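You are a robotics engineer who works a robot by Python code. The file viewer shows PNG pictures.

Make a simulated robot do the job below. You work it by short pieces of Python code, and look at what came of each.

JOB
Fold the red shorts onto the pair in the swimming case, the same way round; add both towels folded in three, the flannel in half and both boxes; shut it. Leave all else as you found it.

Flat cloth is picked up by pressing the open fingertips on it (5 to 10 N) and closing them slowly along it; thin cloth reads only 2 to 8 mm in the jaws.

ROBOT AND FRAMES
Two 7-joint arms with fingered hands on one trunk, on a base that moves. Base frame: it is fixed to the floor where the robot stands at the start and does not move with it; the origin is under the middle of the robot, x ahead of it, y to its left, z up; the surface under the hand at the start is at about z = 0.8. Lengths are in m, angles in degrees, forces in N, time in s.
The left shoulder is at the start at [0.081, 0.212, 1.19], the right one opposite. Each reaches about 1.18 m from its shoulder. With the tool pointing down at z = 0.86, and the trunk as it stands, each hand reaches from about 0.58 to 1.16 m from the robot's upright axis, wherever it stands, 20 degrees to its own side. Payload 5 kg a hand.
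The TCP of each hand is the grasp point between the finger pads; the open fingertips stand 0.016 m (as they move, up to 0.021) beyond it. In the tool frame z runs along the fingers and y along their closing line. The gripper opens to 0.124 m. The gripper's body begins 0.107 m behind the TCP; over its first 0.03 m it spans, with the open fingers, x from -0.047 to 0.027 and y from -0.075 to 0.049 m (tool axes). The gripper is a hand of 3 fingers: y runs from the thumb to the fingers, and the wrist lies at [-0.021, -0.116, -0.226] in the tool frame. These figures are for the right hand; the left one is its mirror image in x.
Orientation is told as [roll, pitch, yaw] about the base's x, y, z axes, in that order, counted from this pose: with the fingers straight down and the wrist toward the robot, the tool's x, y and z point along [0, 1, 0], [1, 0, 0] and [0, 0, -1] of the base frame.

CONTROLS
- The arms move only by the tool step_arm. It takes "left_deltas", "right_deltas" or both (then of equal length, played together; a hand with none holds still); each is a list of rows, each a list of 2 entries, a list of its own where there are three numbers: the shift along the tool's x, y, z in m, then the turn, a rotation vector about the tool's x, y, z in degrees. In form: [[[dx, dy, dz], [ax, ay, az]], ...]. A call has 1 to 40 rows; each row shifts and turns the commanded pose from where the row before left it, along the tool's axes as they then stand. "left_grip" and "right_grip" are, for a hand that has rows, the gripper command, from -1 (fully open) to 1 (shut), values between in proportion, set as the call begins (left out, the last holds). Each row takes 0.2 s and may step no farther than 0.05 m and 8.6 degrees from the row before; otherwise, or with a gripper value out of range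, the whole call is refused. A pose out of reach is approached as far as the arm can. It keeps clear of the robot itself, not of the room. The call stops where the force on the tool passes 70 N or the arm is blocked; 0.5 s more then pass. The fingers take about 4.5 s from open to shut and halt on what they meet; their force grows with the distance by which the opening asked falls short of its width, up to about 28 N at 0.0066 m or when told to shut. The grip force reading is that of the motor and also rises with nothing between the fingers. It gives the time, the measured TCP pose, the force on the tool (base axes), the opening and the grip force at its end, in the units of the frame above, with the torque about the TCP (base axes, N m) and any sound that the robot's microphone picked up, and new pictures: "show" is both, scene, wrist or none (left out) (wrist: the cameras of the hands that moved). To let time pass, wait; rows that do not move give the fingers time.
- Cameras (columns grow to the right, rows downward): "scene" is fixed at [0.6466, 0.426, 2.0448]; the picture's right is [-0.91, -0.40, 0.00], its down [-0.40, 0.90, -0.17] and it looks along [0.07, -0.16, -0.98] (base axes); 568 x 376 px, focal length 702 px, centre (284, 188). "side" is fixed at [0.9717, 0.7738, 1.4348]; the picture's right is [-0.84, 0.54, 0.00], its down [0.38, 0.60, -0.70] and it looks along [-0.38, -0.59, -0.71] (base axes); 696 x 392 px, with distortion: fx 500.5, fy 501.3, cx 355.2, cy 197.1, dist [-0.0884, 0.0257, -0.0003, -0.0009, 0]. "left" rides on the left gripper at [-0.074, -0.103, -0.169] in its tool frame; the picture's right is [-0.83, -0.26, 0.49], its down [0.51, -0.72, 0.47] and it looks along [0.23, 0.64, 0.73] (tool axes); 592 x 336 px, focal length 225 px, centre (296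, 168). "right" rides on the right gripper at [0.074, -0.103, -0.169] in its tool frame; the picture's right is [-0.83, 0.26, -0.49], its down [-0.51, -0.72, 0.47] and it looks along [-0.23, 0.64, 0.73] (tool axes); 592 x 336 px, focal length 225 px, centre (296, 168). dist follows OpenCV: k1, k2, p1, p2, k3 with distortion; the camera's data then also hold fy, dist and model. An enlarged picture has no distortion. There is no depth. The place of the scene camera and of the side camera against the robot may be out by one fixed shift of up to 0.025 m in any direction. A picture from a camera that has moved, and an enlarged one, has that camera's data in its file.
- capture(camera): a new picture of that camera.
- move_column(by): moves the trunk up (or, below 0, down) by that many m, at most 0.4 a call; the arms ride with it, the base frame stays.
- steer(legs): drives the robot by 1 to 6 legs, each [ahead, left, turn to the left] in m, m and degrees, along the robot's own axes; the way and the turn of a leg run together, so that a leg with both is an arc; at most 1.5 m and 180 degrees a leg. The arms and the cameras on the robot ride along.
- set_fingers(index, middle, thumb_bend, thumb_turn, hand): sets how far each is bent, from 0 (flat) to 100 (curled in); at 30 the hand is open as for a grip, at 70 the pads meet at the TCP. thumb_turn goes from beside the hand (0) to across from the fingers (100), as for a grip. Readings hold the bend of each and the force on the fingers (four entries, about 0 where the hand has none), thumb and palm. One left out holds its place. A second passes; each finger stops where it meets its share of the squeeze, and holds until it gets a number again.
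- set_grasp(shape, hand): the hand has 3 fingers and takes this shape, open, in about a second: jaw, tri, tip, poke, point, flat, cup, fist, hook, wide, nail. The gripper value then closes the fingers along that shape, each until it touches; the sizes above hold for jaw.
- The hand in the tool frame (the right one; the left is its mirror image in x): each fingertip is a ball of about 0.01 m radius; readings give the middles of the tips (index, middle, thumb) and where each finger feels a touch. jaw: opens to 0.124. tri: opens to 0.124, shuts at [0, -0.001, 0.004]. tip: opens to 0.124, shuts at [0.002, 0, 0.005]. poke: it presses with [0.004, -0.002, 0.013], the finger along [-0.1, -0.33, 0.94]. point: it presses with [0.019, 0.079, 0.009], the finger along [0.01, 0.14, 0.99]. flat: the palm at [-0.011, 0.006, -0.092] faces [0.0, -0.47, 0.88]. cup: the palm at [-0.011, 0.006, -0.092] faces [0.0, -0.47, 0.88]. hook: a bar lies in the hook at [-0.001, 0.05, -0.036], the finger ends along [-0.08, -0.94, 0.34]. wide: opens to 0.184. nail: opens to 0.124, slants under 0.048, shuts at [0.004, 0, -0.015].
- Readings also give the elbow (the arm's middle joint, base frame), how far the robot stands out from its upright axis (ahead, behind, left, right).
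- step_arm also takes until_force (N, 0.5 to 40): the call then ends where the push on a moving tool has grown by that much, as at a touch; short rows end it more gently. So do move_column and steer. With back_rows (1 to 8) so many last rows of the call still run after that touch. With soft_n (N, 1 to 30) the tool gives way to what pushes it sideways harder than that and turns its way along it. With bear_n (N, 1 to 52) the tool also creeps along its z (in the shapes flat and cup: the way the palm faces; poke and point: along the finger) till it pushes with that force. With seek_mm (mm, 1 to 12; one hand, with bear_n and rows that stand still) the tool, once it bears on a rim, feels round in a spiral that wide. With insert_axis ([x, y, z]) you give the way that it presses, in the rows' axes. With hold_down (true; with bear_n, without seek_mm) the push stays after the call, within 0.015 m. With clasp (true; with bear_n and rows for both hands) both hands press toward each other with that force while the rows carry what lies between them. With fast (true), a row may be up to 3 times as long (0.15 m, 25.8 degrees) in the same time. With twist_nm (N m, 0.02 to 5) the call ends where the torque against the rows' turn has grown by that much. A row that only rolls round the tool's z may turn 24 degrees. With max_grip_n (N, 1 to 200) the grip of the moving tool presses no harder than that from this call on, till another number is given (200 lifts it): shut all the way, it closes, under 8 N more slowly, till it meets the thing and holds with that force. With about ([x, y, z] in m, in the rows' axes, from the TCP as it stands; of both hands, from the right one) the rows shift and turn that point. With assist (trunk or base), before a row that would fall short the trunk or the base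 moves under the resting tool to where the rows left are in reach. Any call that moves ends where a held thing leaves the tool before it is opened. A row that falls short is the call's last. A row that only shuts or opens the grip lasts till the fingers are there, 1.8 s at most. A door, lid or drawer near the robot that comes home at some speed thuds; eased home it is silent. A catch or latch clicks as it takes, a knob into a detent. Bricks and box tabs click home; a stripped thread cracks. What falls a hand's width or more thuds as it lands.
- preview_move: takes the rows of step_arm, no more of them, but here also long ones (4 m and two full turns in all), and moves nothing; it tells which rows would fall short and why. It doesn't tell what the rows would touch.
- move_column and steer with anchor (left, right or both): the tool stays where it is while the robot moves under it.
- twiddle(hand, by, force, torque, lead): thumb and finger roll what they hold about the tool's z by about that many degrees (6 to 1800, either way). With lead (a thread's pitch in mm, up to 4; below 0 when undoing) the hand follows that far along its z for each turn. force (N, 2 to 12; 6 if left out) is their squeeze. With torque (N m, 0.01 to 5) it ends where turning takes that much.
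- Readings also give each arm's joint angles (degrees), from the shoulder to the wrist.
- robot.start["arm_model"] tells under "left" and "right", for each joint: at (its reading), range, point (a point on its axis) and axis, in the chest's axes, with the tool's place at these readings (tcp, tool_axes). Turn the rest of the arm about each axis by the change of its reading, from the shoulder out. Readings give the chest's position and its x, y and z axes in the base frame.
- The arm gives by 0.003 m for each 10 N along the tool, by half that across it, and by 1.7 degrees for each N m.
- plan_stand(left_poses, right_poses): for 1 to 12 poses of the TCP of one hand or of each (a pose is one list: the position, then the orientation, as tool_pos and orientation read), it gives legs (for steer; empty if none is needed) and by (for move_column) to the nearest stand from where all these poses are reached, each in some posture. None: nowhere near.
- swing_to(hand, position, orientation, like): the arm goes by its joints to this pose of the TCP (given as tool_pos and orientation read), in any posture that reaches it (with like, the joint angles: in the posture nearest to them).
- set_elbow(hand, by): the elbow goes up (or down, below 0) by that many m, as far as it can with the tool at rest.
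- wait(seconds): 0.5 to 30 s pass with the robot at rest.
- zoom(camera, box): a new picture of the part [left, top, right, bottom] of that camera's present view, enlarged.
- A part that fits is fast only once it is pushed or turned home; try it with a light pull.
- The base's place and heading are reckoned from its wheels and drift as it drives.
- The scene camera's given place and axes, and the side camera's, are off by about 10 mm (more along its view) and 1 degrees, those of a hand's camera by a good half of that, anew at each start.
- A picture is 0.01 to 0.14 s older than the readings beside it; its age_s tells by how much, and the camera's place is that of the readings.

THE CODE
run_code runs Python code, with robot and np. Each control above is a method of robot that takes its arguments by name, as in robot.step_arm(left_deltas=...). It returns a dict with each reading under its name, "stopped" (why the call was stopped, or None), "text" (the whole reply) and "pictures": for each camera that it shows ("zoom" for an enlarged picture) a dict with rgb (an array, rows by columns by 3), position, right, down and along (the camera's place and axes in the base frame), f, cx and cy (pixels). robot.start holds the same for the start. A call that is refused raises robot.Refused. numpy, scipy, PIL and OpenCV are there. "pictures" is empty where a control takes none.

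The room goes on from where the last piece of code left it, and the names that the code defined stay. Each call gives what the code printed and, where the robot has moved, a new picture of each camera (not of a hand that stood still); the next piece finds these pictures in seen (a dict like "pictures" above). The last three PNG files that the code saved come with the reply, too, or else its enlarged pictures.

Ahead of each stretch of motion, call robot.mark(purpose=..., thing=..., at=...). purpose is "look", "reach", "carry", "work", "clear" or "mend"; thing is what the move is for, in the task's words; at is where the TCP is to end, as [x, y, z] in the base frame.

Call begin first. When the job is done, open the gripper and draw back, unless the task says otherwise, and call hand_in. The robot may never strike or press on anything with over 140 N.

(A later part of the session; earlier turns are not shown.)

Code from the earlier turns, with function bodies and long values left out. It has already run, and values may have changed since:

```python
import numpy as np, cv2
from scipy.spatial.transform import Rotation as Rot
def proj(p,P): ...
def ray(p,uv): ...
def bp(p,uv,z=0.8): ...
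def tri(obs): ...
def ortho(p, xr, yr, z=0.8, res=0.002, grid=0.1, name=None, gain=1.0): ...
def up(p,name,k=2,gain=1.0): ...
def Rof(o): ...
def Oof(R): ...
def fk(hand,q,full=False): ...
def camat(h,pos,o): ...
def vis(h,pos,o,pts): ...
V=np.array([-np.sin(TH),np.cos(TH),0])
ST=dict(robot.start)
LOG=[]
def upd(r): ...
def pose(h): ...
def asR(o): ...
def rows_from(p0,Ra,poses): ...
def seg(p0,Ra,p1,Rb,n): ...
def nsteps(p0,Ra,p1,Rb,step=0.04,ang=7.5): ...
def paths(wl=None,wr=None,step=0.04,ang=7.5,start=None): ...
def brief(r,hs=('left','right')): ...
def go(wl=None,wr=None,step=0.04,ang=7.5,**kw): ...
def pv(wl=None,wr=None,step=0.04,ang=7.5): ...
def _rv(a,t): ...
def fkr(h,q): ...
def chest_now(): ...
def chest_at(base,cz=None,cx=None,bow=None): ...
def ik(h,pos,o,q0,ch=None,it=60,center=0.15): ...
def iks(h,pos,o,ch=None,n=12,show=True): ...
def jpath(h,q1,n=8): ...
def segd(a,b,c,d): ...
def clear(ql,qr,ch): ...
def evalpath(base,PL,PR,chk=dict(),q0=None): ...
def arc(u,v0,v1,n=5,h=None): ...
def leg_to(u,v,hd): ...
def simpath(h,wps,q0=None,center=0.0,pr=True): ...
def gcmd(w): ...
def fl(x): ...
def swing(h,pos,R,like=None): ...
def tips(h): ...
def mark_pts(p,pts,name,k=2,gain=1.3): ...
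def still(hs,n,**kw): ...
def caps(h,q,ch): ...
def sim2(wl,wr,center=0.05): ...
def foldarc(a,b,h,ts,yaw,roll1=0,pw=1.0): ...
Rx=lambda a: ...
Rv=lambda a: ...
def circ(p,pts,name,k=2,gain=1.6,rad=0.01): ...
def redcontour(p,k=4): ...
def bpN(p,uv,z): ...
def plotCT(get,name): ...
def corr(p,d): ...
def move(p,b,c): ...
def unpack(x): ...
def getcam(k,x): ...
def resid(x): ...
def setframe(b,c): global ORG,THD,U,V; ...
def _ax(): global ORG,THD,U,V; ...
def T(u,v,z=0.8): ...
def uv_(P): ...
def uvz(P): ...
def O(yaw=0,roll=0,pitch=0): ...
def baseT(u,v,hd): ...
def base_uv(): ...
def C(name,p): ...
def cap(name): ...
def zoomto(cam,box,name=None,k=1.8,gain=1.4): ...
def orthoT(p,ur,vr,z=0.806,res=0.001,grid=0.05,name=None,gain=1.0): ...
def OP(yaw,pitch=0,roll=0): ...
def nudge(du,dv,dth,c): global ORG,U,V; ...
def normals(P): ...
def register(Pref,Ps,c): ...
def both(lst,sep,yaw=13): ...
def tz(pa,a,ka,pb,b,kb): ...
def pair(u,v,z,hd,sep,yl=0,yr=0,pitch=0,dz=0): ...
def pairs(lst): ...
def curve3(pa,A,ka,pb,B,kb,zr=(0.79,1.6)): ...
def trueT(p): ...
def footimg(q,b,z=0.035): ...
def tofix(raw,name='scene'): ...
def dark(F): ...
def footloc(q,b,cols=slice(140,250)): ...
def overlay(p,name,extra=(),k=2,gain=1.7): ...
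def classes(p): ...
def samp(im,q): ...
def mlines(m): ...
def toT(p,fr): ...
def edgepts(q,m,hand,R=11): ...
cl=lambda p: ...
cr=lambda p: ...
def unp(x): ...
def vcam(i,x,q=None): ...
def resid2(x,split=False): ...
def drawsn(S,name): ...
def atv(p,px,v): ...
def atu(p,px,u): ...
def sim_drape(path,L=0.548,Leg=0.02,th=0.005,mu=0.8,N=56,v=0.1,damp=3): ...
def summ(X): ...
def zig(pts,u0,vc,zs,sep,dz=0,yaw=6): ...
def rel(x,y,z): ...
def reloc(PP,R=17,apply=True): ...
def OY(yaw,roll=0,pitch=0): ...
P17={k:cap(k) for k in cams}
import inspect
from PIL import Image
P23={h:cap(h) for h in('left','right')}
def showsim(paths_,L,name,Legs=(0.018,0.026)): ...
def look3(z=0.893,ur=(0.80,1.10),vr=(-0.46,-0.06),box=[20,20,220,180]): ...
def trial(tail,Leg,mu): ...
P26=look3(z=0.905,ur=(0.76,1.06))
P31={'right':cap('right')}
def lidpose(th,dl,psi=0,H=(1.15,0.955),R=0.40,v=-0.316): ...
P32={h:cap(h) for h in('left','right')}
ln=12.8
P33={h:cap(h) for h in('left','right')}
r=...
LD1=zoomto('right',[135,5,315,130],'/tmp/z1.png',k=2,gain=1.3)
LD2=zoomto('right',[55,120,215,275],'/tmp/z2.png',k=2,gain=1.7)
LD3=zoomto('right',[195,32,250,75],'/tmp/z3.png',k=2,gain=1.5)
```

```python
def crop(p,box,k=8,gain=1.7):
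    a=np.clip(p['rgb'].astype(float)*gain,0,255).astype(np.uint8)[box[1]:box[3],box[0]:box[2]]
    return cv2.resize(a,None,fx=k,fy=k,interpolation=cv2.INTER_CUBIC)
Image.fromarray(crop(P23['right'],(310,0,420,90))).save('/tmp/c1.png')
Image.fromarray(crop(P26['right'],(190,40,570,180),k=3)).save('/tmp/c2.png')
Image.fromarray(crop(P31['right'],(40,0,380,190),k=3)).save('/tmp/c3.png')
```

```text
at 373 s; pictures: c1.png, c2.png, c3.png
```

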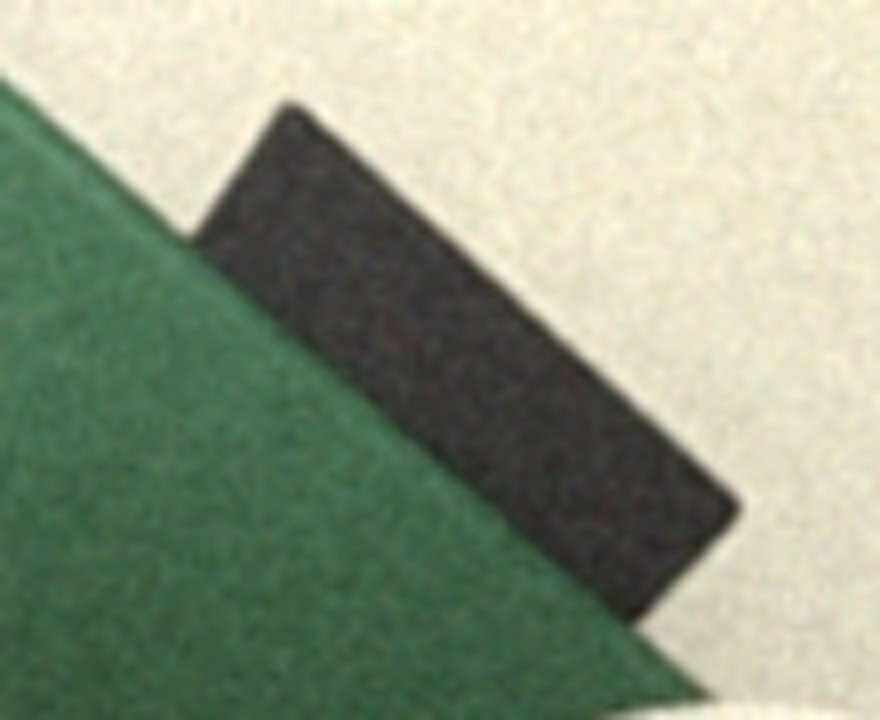

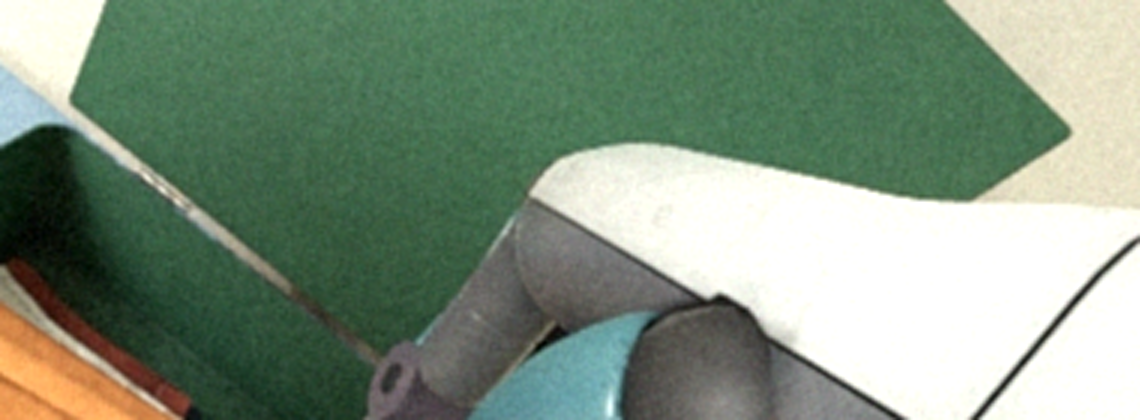

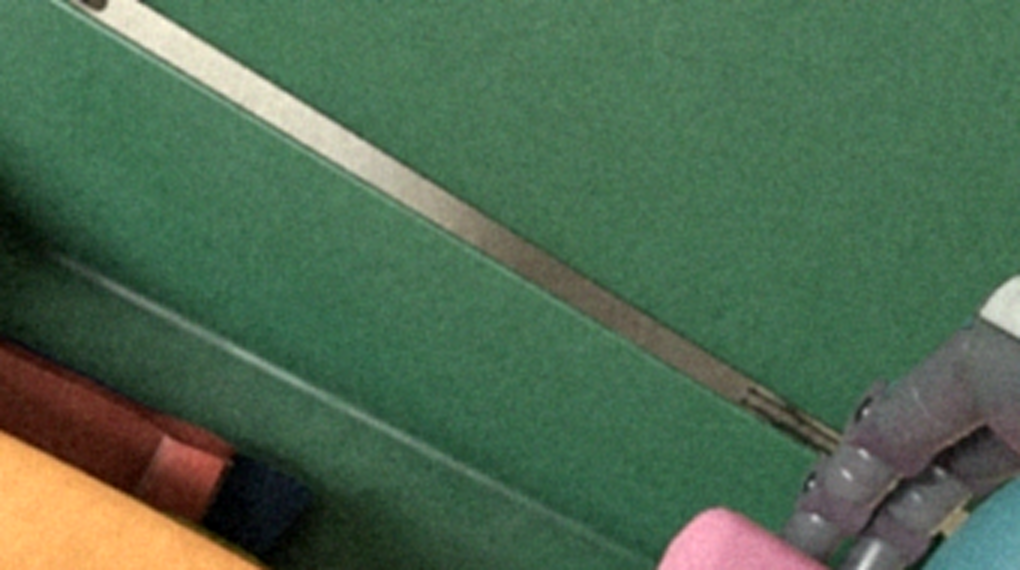

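```python
print('tab TL',tz(LD3,(362,124),2,P23['right'],(346.2,13.2),1))
print('tab TR',tz(LD3,(822,402),2,P23['right'],(402.3,64),1))
print('tab BL',tz(LD3,(273,247),2,P23['right'],(334,30.2),1))
print('lid TR',tz(LD1,(998,572),2,P26['right'],(547,83.7),1))
print('lid BL',tz(LD2,(287,62),2,P26['right'],(213.7,74.3),1))
print('hinge L',tz(LD2,(362,162),2,P26['right'],(245,102.7),1))
print('hinge R',tz(LD2,(662,467),2,P31['right'],(288.7,132.3),1))
for v in(-0.565,-0.57):
    print(v,'lid TR',atv(LD1,np.array([998,572])/2,v),'TR back',atv(LD1,np.array([1008,581])/2,v),'lid BR',atv(LD2,np.array([835,624])/2,v),'BR back',atv(LD2,np.array([850,618])/2,v))
for v in(-0.365,-0.37): print(v,'tab front',atv(LD3,np.array([818,402])/2,v),'back',atv(LD3,np.array([845,432])/2,v),'base front',atv(LD3,np.array([730,535])/2,v),'base back',atv(LD3,np.array([762,555])/2,v))
zs_=zoomto('scene',[20,0,120,66],'/tmp/z1.png',k=1.6,gain=1.5)
zs2=zoomto('side',[0,170,80,270],'/tmp/z2.png',k=1.5,gain=1.6)
```

```text
tab TL (array([ 1.212, -0.274,  1.352]), [0.0046, 0.0046])
tab TR (array([ 1.212, -0.369,  1.352]), [0.0032, 0.0032])
tab BL (array([ 1.209, -0.273,  1.33 ]), [0.0047, 0.0047])
lid TR (array([ 1.211, -0.564,  1.328]), [0.002, 0.002])
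lid BL (array([ 1.149, -0.074,  0.957]), [0.0073, 0.0073])
hinge L (array([ 1.147, -0.168,  0.949]), [0.0079, 0.0079])
hinge R (array([ 1.141, -0.448,  0.951]), [0.0032, 0.0032])
-0.565 lid TR [ 1.209 -0.565  1.326] TR back [ 1.222 -0.565  1.326] lid BR [ 1.154 -0.565  0.943] BR back [ 1.165 -0.565  0.941]
-0.57 lid TR [ 1.196 -0.57   1.325] TR back [ 1.21  -0.57   1.325] lid BR [ 1.143 -0.57   0.953] BR back [ 1.154 -0.57   0.951]
-0.365 tab front [ 1.214 -0.365  1.349] back [ 1.222 -0.365  1.348] base front [ 1.211 -0.365  1.327] base back [ 1.219 -0.365  1.327]
-0.37 tab front [ 1.208 -0.37   1.348] back [ 1.216 -0.37   1.348] base front [ 1.206 -0.37   1.326] base back [ 1.213 -0.37   1.327]
at 373 s; pictures: z1.png, z2.png
```

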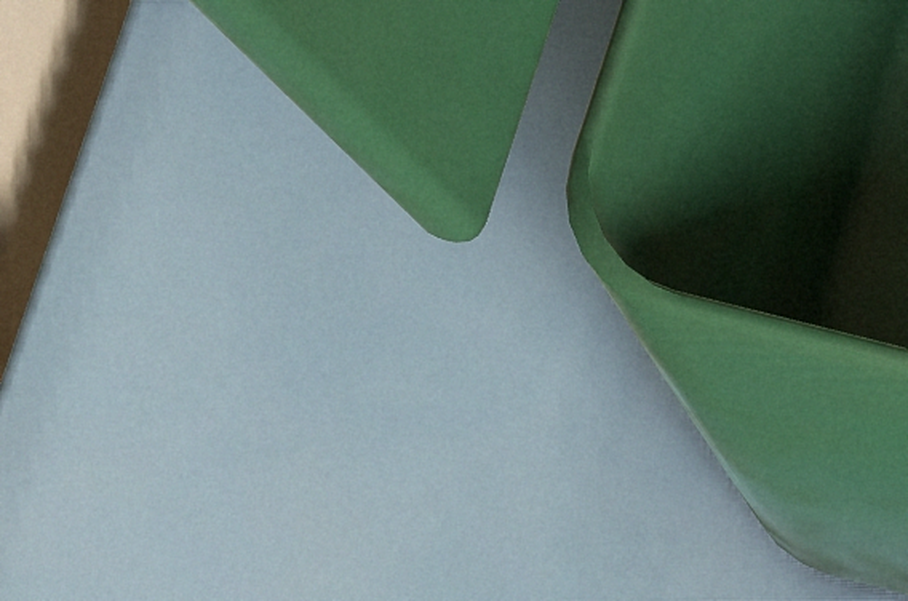

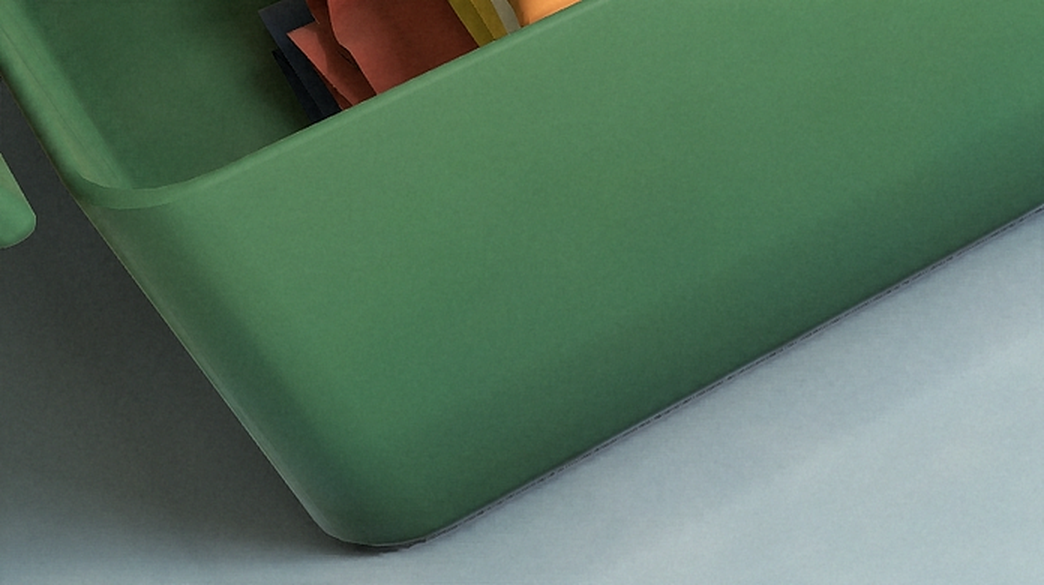

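```python
HG=np.array([1.146,0.951]); TH_OPEN=99.2; VT=-0.318
def lidp(th,r,dl,n=0.009,psi=0,v=None):
    a=np.radians(th); q=HG+r*np.array([-np.cos(a),np.sin(a)])+n*np.array([np.sin(a),np.cos(a)])
    return T(q[0],VT if v is None else v,q[1]),Rot.from_rotvec(V*np.radians(th-90+dl)).as_matrix()@OP(0,0,psi)
def sched(th): return np.interp(th,[0,6,20,100],[0.397,0.395,0.386,0.384]),np.interp(th,[0,25,55,100],[18,22,15,-22])
pre=[(T(1.07,-0.53,1.39),OY(14,0,-26)),(T(1.195,VT,1.405),OP(0,-13))]
arc=[lidp(th,*sched(th)) for th in np.linspace(TH_OPEN,0,12)]
out=simpath('right',pre+arc)
print([uvz(p).tolist() for p,_ in arc])
a=paths(None,pre+arc,0.3,90); print(len(a['right_deltas'])); print(robot.preview_move(**a)['text'])
print('handle',tz(P26['right'],(124,303),1,P26['left'],(473,293),1), tz(P26['right'],(124,303),1,P17['right'],(122,298),1))
```

```text
right [ 85.  46. -45.  85.  61. -61.  12.] err 0.000 marg 54 elb [ 0.53 -0.74] 1.31
   right [101.  13. -56.  51.  45. -72.  27.] err 0.000 marg 36 elb [ 0.67 -0.5 ] 1.41
   right [ 97.  12. -57.  48.  44. -67.  27.] err 0.000 marg 35 elb [ 0.67 -0.5 ] 1.37
   right [ 93.  20. -57.  67.  42. -74.  35.] err 0.000 marg 41 elb [ 0.65 -0.56] 1.35
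   right [ 90.  26. -57.  82.  41. -79.  42.] err 0.000 marg 36 elb [ 0.63 -0.61] 1.32
   right [ 87.  31. -57.  95.  39. -82.  47.] err 0.000 marg 33 elb [ 0.61 -0.64] 1.3
   right [ 83.  36. -57. 106.  37. -85.  53.] err 0.000 marg 30 elb [ 0.58 -0.67] 1.28
   right [ 79.  40. -57. 117.  33. -86.  58.] err 0.000 marg 27 elb [ 0.55 -0.7 ] 1.26
   right [ 73.  44. -59. 127.  22. -84.  64.] err 0.000 marg 17 elb [ 0.52 -0.73] 1.23
   right [ 65.  48. -63. 134.   7. -82.  70.] err 0.000 marg 10 elb [ 0.48 -0.74] 1.19
   right [ 57.  50. -67. 138. -12. -79.  76.] err 0.000 marg 6 elb [ 0.43 -0.76] 1.16
   right [ 47.  51. -73. 136. -36. -75.  85.] err 0.000 marg 8 elb [ 0.39 -0.76] 1.12
   right [ 39.  50. -77. 129. -61. -73.  97.] err 0.000 marg 15 elb [ 0.35 -0.75] 1.09
   right [ 34.  47. -80. 117. -81. -76. 110.] err 0.000 marg 27 elb [ 0.33 -0.73] 1.05
[[1.216, -0.318, 1.329], [1.156, -0.318, 1.335], [1.096, -0.318, 1.332], [1.037, -0.318, 1.32], [0.98, -0.318, 1.298], [0.928, -0.318, 1.268], [0.88, -0.318, 1.23], [0.84, -0.318, 1.185], [0.806, -0.318, 1.135], [0.781, -0.318, 1.079], [0.759, -0.318, 1.022], [0.749, -0.318, 0.96]]
14
right hand would fall short: row 12, 13, 14 (row 12: the arm would meet the other arm; short by 0.061 m and 10.0 degrees; another posture of the arm reaches the last pose; with assist the robot looks for a place from which the rows are in reach)
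right fingertips at the last pose, as now bent (base frame): [[0.806, -0.199, 0.992], [0.81, -0.223, 0.992], [0.784, -0.211, 0.926]]
handle (array([ 0.735, -0.257,  0.862]), [0.0003, 0.0003]) (array([ 0.747, -0.323,  1.615]), [0.0034, 0.0034])
at 373 s; pictures: scene, side
```

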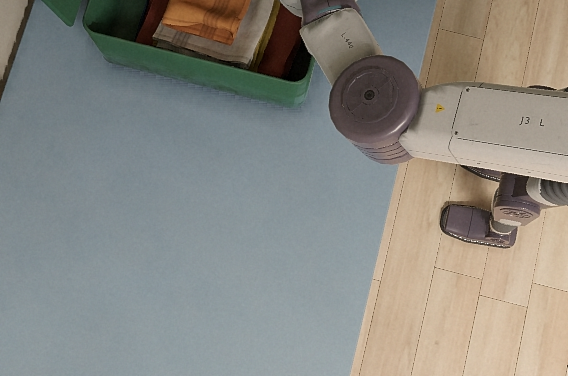

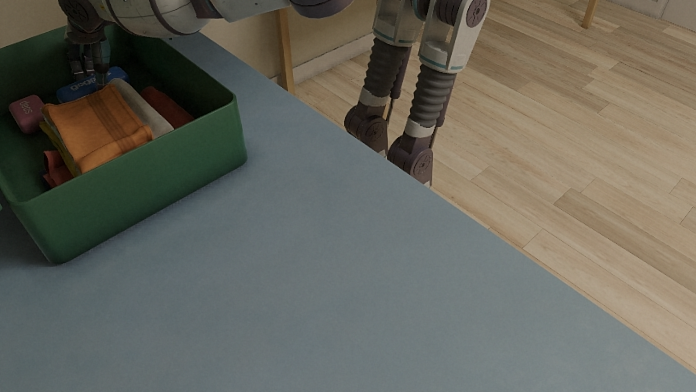

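```python
robot.mark(purpose='clear',thing='box (goggles)',at=fl(T(0.89,-0.46,1.01)))
r=still(['left'],1,left_grip=gcmd(0.066))
r=go([(T(0.896,-0.470,0.90),OY(-90,ln)),(T(0.892,-0.466,1.005),OY(-90,ln))],None,step=0.025)
wl=[(T(0.84,-0.12,1.07),OY(-66,6)),(T(0.76,0.24,1.08),OY(-42,0))]
pre=[(T(1.07,-0.53,1.39),OY(14,0,-26)),(T(1.19,VT,1.405),OP(0,-13))]
sim2(wl,pre); pv(wl,pre,step=0.04)
robot.mark(purpose='reach',thing='lid of the swimming case',at=fl(T(1.215,VT,1.33)))
r=go(wl,pre,step=0.04,ang=5,right_grip=gcmd(0.045))
P34={h:cap(h) for h in('left','right')}
LD4=zoomto('right',[150,130,400,330],'/tmp/z1.png',k=2,gain=1.5)
zoomto('side',[0,0,260,200],'/tmp/z2.png',k=1.5)
```

```text
t 374.0 stopped: None
  left [0.9622, -0.3366, 0.8315] uv [ 0.897 -0.47 ] [12.7, 0.2, -81.2] F [0.4, 0.4, -0.3] w 0.0653 g 0.0 elb [0.648, 0.1111, 1.1572] q [72.3, 6.5, -87.7, 65.9, 74.3, -40.7, -34.0]
  base [0.2308, -0.1571, 5.4] chest [0.2229, -0.1595, 1.3745]
   ["left joints allow a turn about the tool's z of: [60.0, -160.0]"]
   left ff [0.1, 0.1, 0.1, 0.0, 0.0, 0.0] tipz [0.8251 0.8296 0.8276]
t 376.1 stopped: None
  left [0.9552, -0.3333, 1.0044] uv [ 0.891 -0.466] [12.9, 0.1, -81.1] F [-0.1, 0.3, -0.2] w 0.0653 g 0.0 elb [0.674, 0.1521, 1.241] q [82.7, 11.1, -84.1, 79.8, 75.4, -51.0, -23.4]
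  base [0.2307, -0.1571, 5.4] chest [0.223, -0.1595, 1.3744]
   ["left joints allow a turn about the tool's z of: [140.0, -190.0]"]
L [ 80.  52. -76. 113.  76. -56.  -4.] e0.000 m31 [0.56 0.36] 1.28 | R [ 85.  46. -45.  85.  61. -61.  12.] e0.000 m54 [ 0.53 -0.74] 1.31 clr 0.293
L [ 72.  91. -71. 115.  99. -46. -20.] e0.000 m29 [0.28 0.5 ] 1.37 | R [101.  14. -57.  52.  46. -73.  28.] e0.000 m37 [ 0.66 -0.51] 1.41 clr 0.293
19 rows: every row is in reach
left fingertips at the last pose, as now bent (base frame): [[0.748, 0.314, 1.076], [0.761, 0.334, 1.076], [0.679, 0.368, 1.077]]
right fingertips at the last pose, as now bent (base frame): [[1.261, -0.128, 1.408], [1.265, -0.152, 1.408], [1.194, -0.147, 1.394]]
t 381.3 stopped: None
  left [0.7158, 0.3442, 1.0805] uv [0.759 0.24 ] [0.3, 0.1, -33.1] F [-0.1, 0.2, -0.4] w 0.0653 g 0.0 elb [0.205, 0.5331, 1.3702] q [73.7, 91.2, -73.4, 115.2, 98.2, -46.4, -19.5]
  right [1.2266, -0.1401, 1.405] uv [ 1.189 -0.317] [-0.3, -13.1, 8.8] F [0.2, -0.3, -0.3] w 0.0452 g 0.0 elb [0.74, -0.4081, 1.401] q [100.1, 13.5, -54.6, 52.6, 43.4, -73.9, 27.4]
  base [0.2308, -0.1572, 5.4] chest [0.2232, -0.1599, 1.3744]
   ["left joints allow a turn about the tool's z of: [170.0, -160.0]", "right joints allow a turn about the tool's z of: [60.0, -50.0]"]
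at 381 s; pictures: scene, right, left, side, z1.png, z2.png
```

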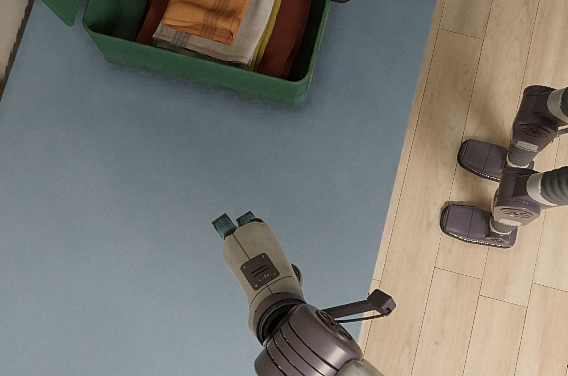

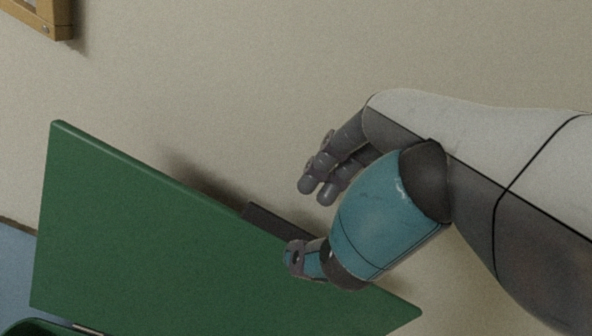

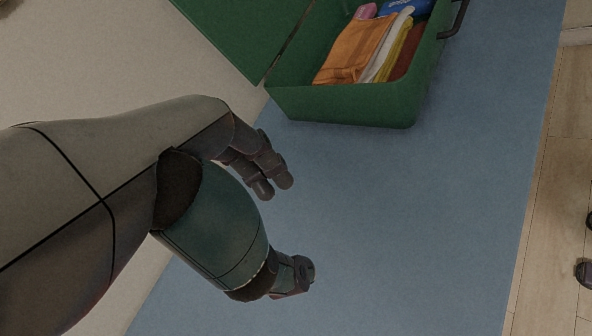

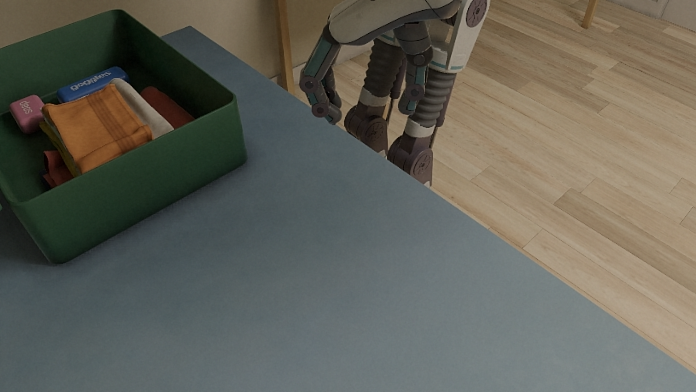

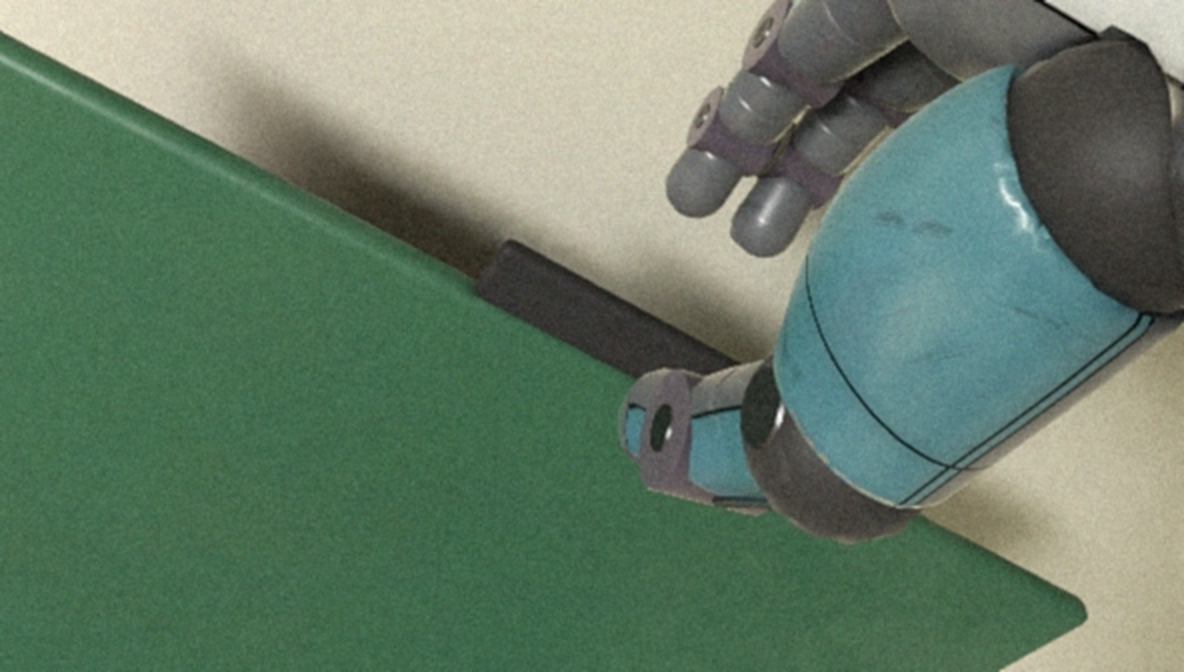

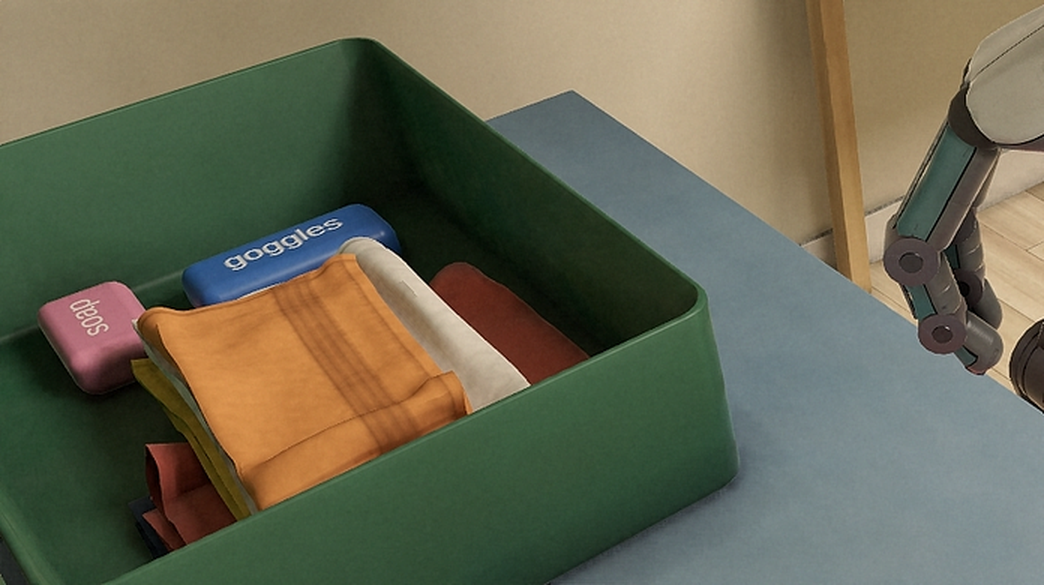

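```python
print('tab TL',tz(LD3,(362,124),2,LD4,(510,246),2), tz(P23['right'],(346.2,13.2),1,LD4,(512,241),2))
print('tab BL',tz(LD3,(273,247),2,LD4,(476,291),2))
print('lid TR',tz(LD1,(998,572),2,LD4,(1083,615),2))
print('lid TL',tz(LD1,(185,57),2,P34['right'],(53,123),1))
print('lid BL',tz(LD2,(287,62),2,P34['right'],(30,305),1))
zoomto('left',[290,0,480,105],'/tmp/z1.png',k=2,gain=1.8)
zoomto('scene',[110,0,350,110],'/tmp/z2.png',k=2,gain=1.4)
arc=[lidp(th,*sched(th)) for th in np.linspace(TH_OPEN,0,23)]
a=paths(None,arc,0.3,90); print(len(a['right_deltas'])); print(robot.preview_move(**a)['text'])
```

```text
tab TL (array([ 1.217, -0.271,  1.351]), [0.0045, 0.0045]) (array([ 1.222, -0.275,  1.354]), [0.0007, 0.0007])
tab BL (array([ 1.213, -0.271,  1.328]), [0.0041, 0.0041])
lid TR (array([ 1.212, -0.565,  1.327]), [0.0012, 0.0012])
lid TL (array([ 1.215, -0.07 ,  1.322]), [0.0041, 0.0041])
lid BL (array([ 1.15 , -0.068,  0.948]), [0.0026, 0.0026])
23
every row is in reach
right fingertips at the last pose, as now bent (base frame): [[0.805, -0.199, 0.99], [0.809, -0.223, 0.99], [0.784, -0.21, 0.928]]
at 381 s; pictures: scene, side, z1.png, z2.png
```

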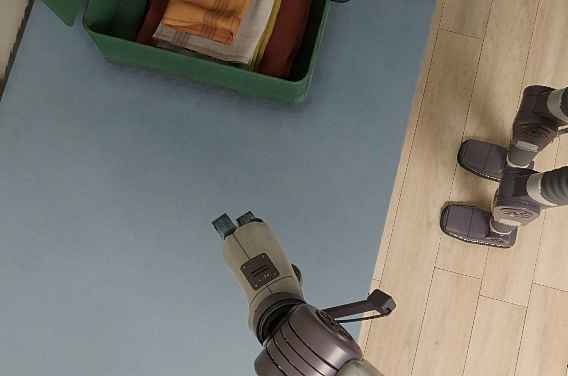

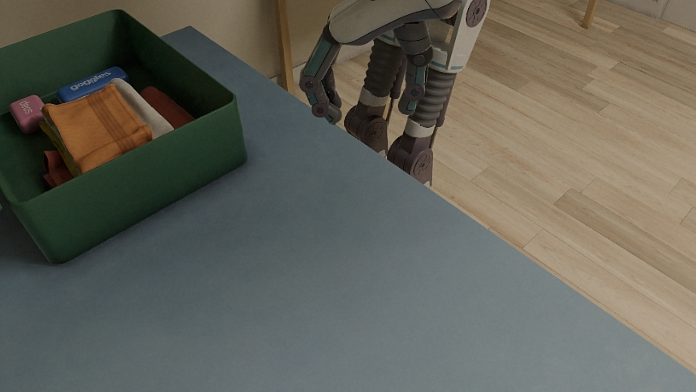

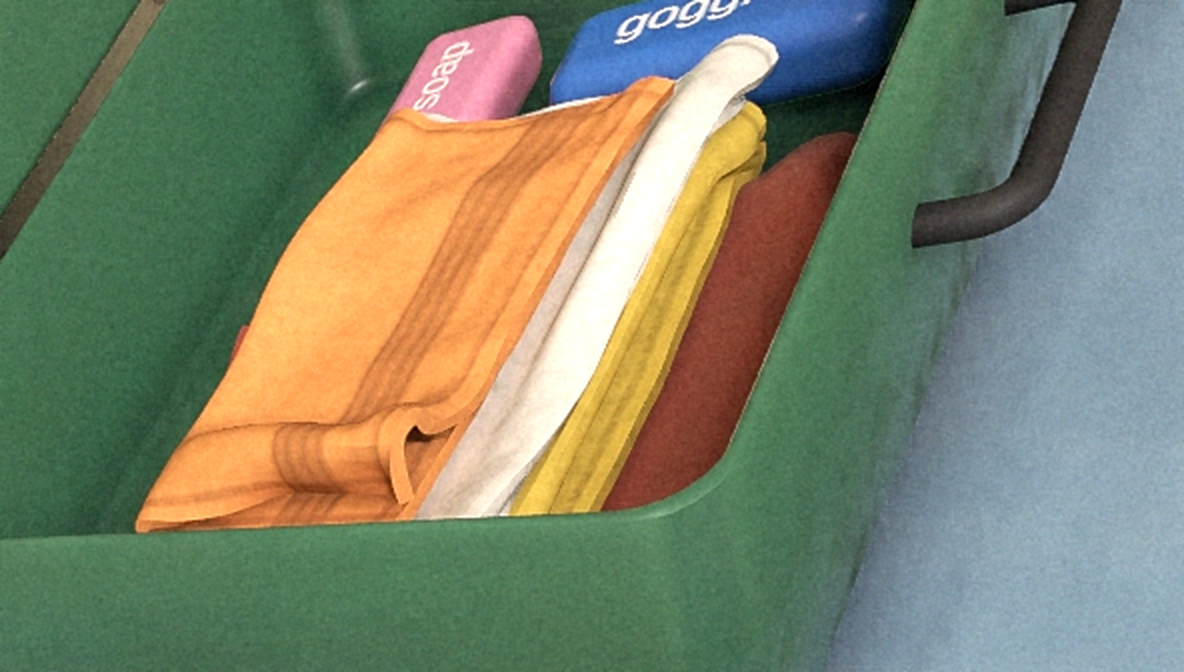

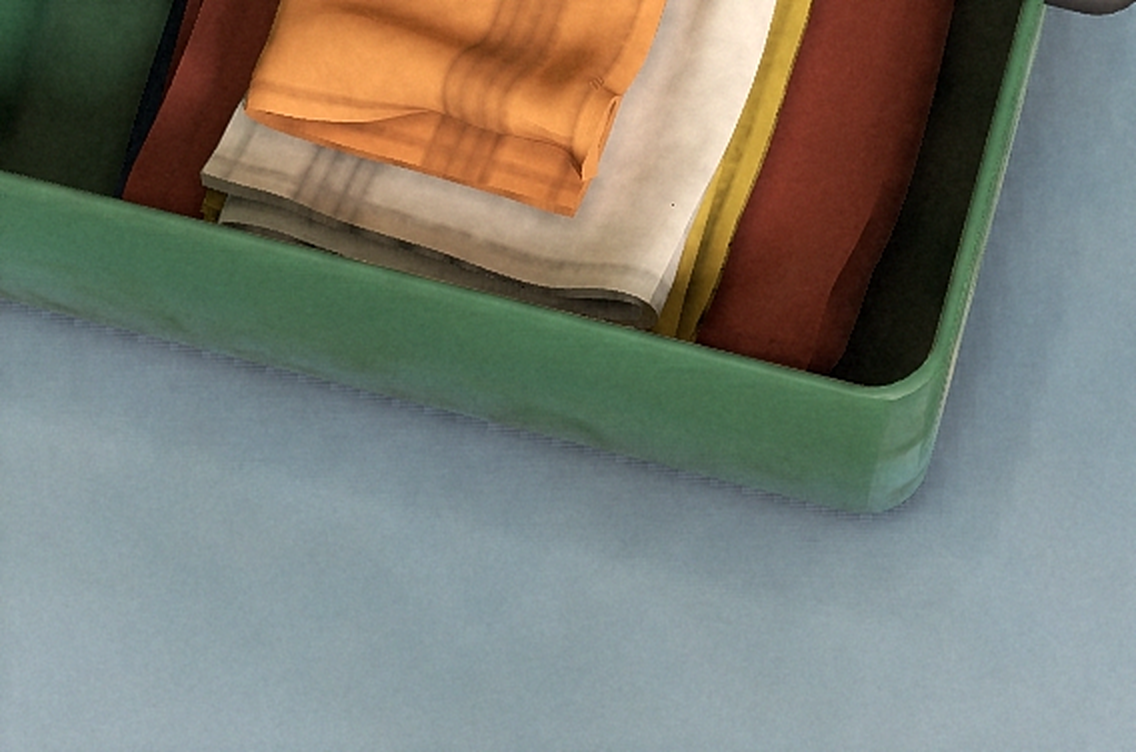

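```python
p0,R0=lidp(TH_OPEN,0.385,-22,n=0.010)
robot.mark(purpose='reach',thing='lid of the swimming case',at=fl(p0))
r=go(None,[(T(1.212,VT,1.365),R0),(p0,R0)],step=0.013,ang=5,right_grip=gcmd(0.036))
r=still(['right'],1,right_grip=gcmd(0.017),max_grip_n=5)
LD5=zoomto('right',[170,130,400,310],'/tmp/z1.png',k=2,gain=1.5)
print(uvz(tips('right')))
```

```text
t 383.1 stopped: None
  right [1.2356, -0.1422, 1.3512] uv [ 1.197 -0.32 ] [-0.7, -1.9, 0.1] F [8.7, -4.1, 51.1] w 0.037 g 0.1 elb [0.7371, -0.3321, 1.4261] q [102.7, 4.4, -55.2, 31.9, 42.7, -76.9, 26.8]
  base [0.2308, -0.1572, 5.4] chest [0.2161, -0.1604, 1.375]
   ["right joints allow a turn about the tool's z of: [30.0, -30.0]"]
t 384.9 stopped: None
  right [1.2341, -0.1436, 1.35] uv [ 1.196 -0.321] [-0.4, -1.0, 0.2] F [5.1, -6.8, 38.8] w 0.0195 g 4.9 elb [0.7381, -0.3321, 1.4261] q [103.0, 4.5, -54.9, 31.8, 43.2, -77.8, 26.5]
  base [0.2307, -0.1571, 5.4] chest [0.2182, -0.161, 1.3745]
   ["right joints allow a turn about the tool's z of: [30.0, -30.0]"]
   right ff [0.1, 40.1, 0.0, 0.0, 1.3, 0.1] tipz [1.3493 1.3593 1.3447]
[[ 1.21  -0.314  1.349]
 [ 1.201 -0.336  1.359]
 [ 1.181 -0.321  1.345]]
at 385 s; pictures: scene, right, left, side, z1.png
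```

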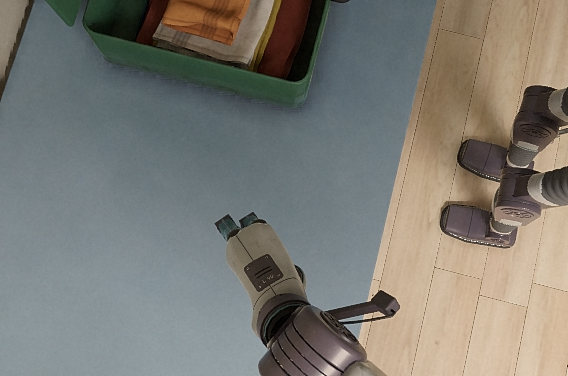

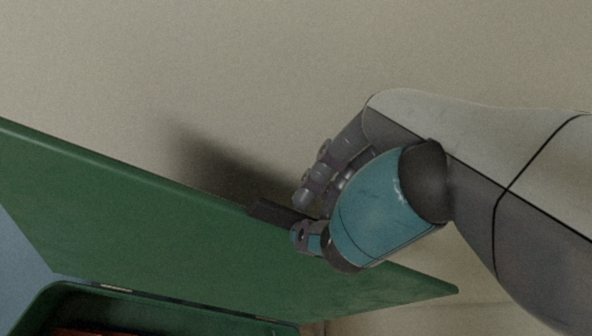

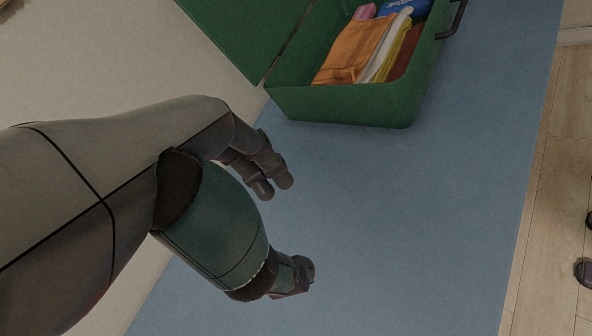

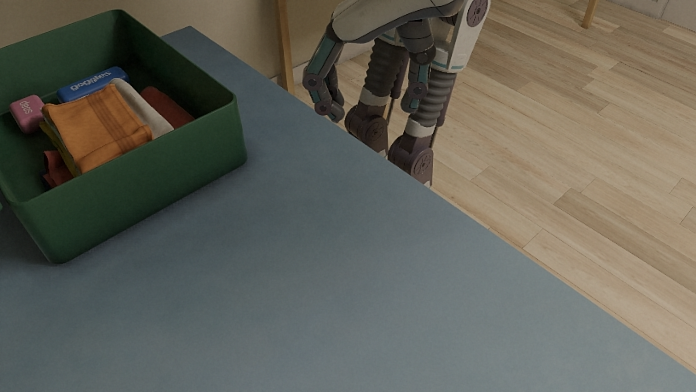

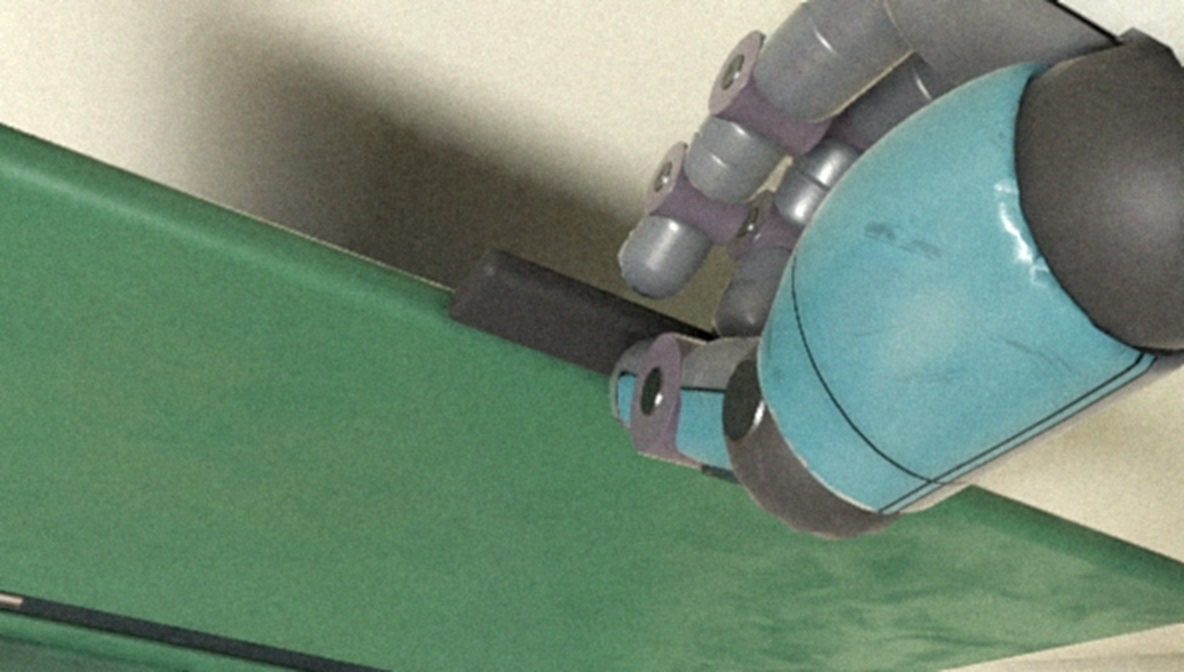

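```python
print(LOG[-2]['text'][:1500])
print('tab TL now',atv(LD5,np.array([497,254])/2,-0.273),'BL',atv(LD5,np.array([449,312])/2,-0.273))
print('before',atv(LD4,np.array([512,241])/2,-0.273),atv(LD4,np.array([476,291])/2,-0.273))
Pn=cap('right'); print('lid BL now',atv(Pn,(53,273),-0.069),'before',atv(P34['right'],(30,305),-0.069),'TR now',atv(Pn,(458,290),-0.565))
zoomto('left',[160,0,330,100],'/tmp/z2.png',k=1.5,gain=1.8)
```

```text
time: 383.1
left_tool_pos: [0.7109, 0.3443, 1.0776]
left_orientation: [0.2, 0.2, -33.2]
left_contact_force: [0.1, 0.1, 0.0]
left_moment: [-0.01, 0.02, -0.01]
left_width: 0.0653
left_gripper_force: 0.0
left_shape: jaw
left_bend: [49.0, 49.0, 50.0, 100.0]
left_finger forces: [0.0, 0.1, 0.0, 0.1, 0.0, 0.1]
left_fingertips: [[-0.0079, 0.0424, 0.0046], [0.0163, 0.0426, 0.0055], [-0.0007, -0.0439, 0.004]]
left_joint angles: [73.3, 90.9, -73.8, 114.8, 98.1, -46.2, -19.7]
left_elbow: [0.2068, 0.533, 1.3699]
right_tool_pos: [1.2356, -0.1422, 1.3512]
right_orientation: [-0.7, -1.9, 0.1]
right_contact_force: [8.7, -4.1, 51.1]
right_moment: [-0.73, -0.54, 0.12]
right_width: 0.037
right_gripper_force: 0.1
right_shape: jaw
right_bend: [59.0, 71.0, 58.0, 100.0]
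right_finger forces: [0.0, 52.2, 0.0, 0.0, 0.0, 0.0]
right_fingertips: [[0.0075, 0.0268, 0.0048], [-0.0151, 0.016, -0.0045], [-0.0005, -0.0294, 0.0029]]
right_touch: [-, [-0.0147, 0.0089, 0.0043], -]
right_joint angles: [102.7, 4.4, -55.2, 31.9, 42.7, -76.9, 26.8]
right_elbow: [0.7371, -0.3321, 1.4261]
right joints allow a turn about the tool's z of: [30.0, -30.0]
trunk travel left (down, up): [-0.555, 0.009]
robot x, y, heading: [0.2308, -0.1572, 5.4]
stands out: [1.07, 0.26, 0.77, 0.31]
chest position: [0.2161, -0.1604, 1.375]
chest axes: [[0.9848, 0.0912, -0.1479], [-0.0922, 0.9957, 0.0002], [0.1472, 0.0134, 0.989]]
tab TL now [ 1.194 -0.273  1.358] BL [ 1.191 -0.273  1.33 ]
before [ 1.217 -0.273  1.359] [ 1.214 -0.273  1.333]
lid BL now [ 1.149 -0.069  0.948] before [ 1.153 -0.069  0.945] TR now [ 1.188 -0.565  1.332]
at 385 s; pictures: z2.png
```

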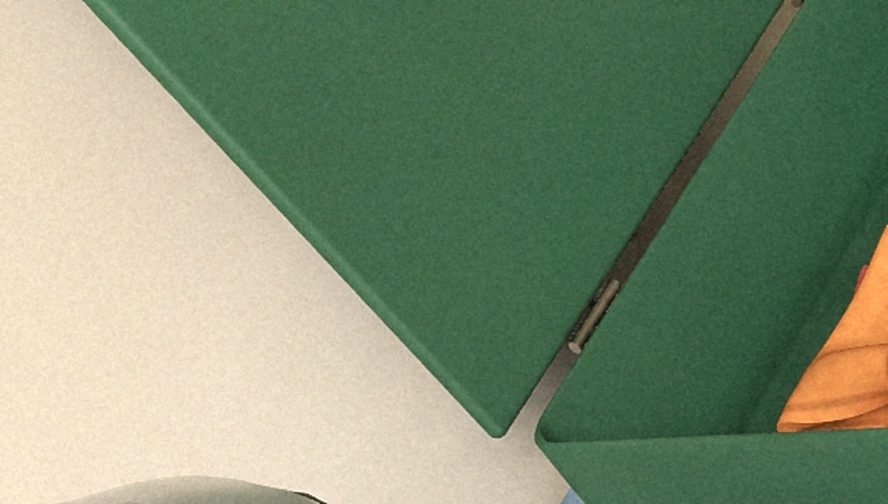

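```python
import re
def cmd_pose(h):
    def ft(d):
        r=robot.preview_move(**{h+'_deltas':[d]}); m=re.search(h+r' fingertips at the last pose.*?(\[\[.*?\]\])',r['text']); return np.array(eval(m.group(1))),r['text']
    A,t=ft([[0,0,0],[0,0,0]]); ax=[(ft([list(map(float,np.eye(3)[i]*0.5)),[0,0,0]])[0]-A).mean(0)/0.5 for i in range(3)]
    Uu,_,Vt=np.linalg.svd(np.array(ax).T); R=Uu@Vt; p=(A-np.array(ST[h+'_fingertips'])@R.T).mean(0); return p,R
pc_,Rc_=cmd_pose('right'); print(uvz(pc_),Oof(Rc_),uvz(p0),Oof(R0))
```

```text
[ 1.2   -0.32   1.325] [-1.7302 12.7065 -8.9947] [ 1.217 -0.318  1.329] [0. 0. 0.]
at 385 s; pictures: scene, side
```

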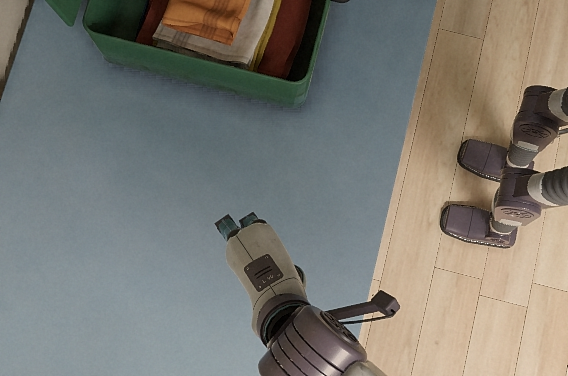

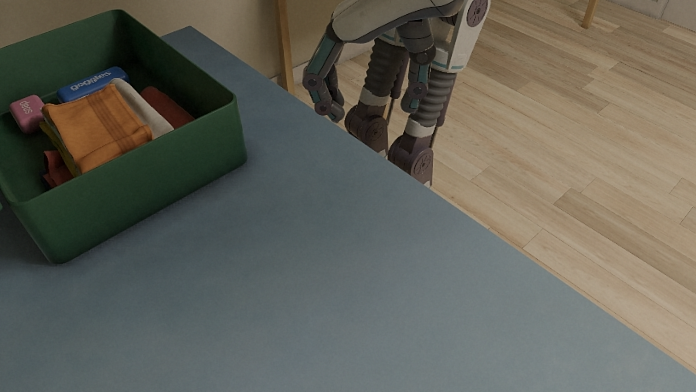

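```python
import types,builtins
R0=np.array([[0.,1,0],[1,0,0],[0,0,-1]])
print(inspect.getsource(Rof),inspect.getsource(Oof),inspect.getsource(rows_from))
import dis
used={}
for k,f in list(globals().items()):
    if isinstance(f,types.FunctionType) and f.__globals__ is globals():
        def names(co):
            s={i.argval for i in dis.get_instructions(co) if i.opname=='LOAD_GLOBAL'}
            for c_ in co.co_consts:
                if isinstance(c_,types.CodeType): s|=names(c_)
            return s
        for n in names(f.__code__):
            if n in globals() and not isinstance(globals()[n],(types.FunctionType,types.ModuleType,type)): used.setdefault(n,[]).append(k)
for n,v in used.items(): print(n,type(globals()[n]).__name__,str(globals()[n])[:60].replace('\n',' '),v[:5])
pc_,Rc_=cmd_pose('right'); print('commanded',uvz(pc_),Oof(Rc_),'measured',uvz(pose('right')[0]),Oof(pose('right')[1]))
```

```text
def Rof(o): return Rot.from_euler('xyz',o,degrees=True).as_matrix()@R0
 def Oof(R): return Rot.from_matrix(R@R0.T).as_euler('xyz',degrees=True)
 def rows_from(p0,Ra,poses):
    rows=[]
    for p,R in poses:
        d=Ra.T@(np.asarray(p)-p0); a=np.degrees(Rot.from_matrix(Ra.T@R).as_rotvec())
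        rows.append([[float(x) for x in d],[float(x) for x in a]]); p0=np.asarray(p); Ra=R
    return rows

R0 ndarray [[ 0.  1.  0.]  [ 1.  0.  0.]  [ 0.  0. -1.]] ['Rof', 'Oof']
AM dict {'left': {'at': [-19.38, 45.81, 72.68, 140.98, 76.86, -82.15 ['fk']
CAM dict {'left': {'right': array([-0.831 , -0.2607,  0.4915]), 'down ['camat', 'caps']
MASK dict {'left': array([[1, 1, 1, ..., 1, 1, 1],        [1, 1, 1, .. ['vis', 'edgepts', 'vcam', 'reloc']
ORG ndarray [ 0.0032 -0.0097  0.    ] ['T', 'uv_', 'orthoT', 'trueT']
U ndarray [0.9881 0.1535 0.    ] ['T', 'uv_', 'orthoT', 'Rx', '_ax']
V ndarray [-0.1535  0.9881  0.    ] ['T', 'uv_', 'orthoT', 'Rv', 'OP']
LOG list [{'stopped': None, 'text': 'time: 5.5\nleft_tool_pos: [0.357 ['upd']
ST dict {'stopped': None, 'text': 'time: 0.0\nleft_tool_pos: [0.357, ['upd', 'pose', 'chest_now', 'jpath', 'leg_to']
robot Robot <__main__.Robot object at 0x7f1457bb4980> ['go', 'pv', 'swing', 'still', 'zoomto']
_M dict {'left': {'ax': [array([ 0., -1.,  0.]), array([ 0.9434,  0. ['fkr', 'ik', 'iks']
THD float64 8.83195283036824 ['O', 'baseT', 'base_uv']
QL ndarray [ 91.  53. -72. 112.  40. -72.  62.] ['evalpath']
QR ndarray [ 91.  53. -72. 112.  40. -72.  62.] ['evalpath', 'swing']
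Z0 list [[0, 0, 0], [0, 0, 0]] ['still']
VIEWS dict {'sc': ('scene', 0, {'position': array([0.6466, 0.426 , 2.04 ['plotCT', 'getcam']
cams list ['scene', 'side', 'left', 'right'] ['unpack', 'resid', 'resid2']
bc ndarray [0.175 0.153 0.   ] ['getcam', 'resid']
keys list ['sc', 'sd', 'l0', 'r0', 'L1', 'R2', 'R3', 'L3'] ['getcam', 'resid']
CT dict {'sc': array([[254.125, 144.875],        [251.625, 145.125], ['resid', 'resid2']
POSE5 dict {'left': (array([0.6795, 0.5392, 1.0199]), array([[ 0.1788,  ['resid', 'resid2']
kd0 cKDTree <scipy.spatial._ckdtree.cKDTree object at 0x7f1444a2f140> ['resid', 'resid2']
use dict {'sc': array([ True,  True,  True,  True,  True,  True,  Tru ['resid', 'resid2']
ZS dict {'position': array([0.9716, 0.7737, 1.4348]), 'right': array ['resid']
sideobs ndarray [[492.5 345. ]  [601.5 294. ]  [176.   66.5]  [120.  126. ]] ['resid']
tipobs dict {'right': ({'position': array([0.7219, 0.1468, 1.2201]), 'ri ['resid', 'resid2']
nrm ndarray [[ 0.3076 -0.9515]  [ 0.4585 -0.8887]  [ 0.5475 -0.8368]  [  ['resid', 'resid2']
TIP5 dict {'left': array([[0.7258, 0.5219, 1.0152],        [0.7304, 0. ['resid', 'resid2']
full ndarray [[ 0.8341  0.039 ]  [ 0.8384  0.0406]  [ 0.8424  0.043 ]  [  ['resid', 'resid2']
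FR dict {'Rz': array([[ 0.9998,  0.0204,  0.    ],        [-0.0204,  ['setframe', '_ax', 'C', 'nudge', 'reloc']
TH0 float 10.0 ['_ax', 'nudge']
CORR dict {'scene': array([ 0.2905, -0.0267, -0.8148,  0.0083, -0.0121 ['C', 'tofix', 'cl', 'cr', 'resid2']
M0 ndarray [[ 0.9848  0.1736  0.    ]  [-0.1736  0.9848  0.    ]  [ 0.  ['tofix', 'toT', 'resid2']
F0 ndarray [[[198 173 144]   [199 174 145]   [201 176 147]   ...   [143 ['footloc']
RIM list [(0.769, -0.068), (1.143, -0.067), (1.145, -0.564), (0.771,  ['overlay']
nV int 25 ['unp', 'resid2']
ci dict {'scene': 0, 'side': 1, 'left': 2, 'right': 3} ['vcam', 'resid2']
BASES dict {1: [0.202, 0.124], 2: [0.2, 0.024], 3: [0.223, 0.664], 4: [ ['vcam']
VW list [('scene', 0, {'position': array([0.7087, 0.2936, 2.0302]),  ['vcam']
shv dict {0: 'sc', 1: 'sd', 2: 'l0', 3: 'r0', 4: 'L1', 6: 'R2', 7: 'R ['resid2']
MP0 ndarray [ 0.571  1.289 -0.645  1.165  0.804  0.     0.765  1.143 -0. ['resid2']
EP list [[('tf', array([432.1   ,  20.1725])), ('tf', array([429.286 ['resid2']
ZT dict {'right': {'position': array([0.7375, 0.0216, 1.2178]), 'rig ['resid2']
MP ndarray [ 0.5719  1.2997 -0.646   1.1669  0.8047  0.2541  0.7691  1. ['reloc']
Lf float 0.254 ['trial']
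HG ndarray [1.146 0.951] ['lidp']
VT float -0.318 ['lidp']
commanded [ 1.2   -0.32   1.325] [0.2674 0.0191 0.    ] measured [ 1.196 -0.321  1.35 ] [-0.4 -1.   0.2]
at 385 s; pictures: scene, side
```

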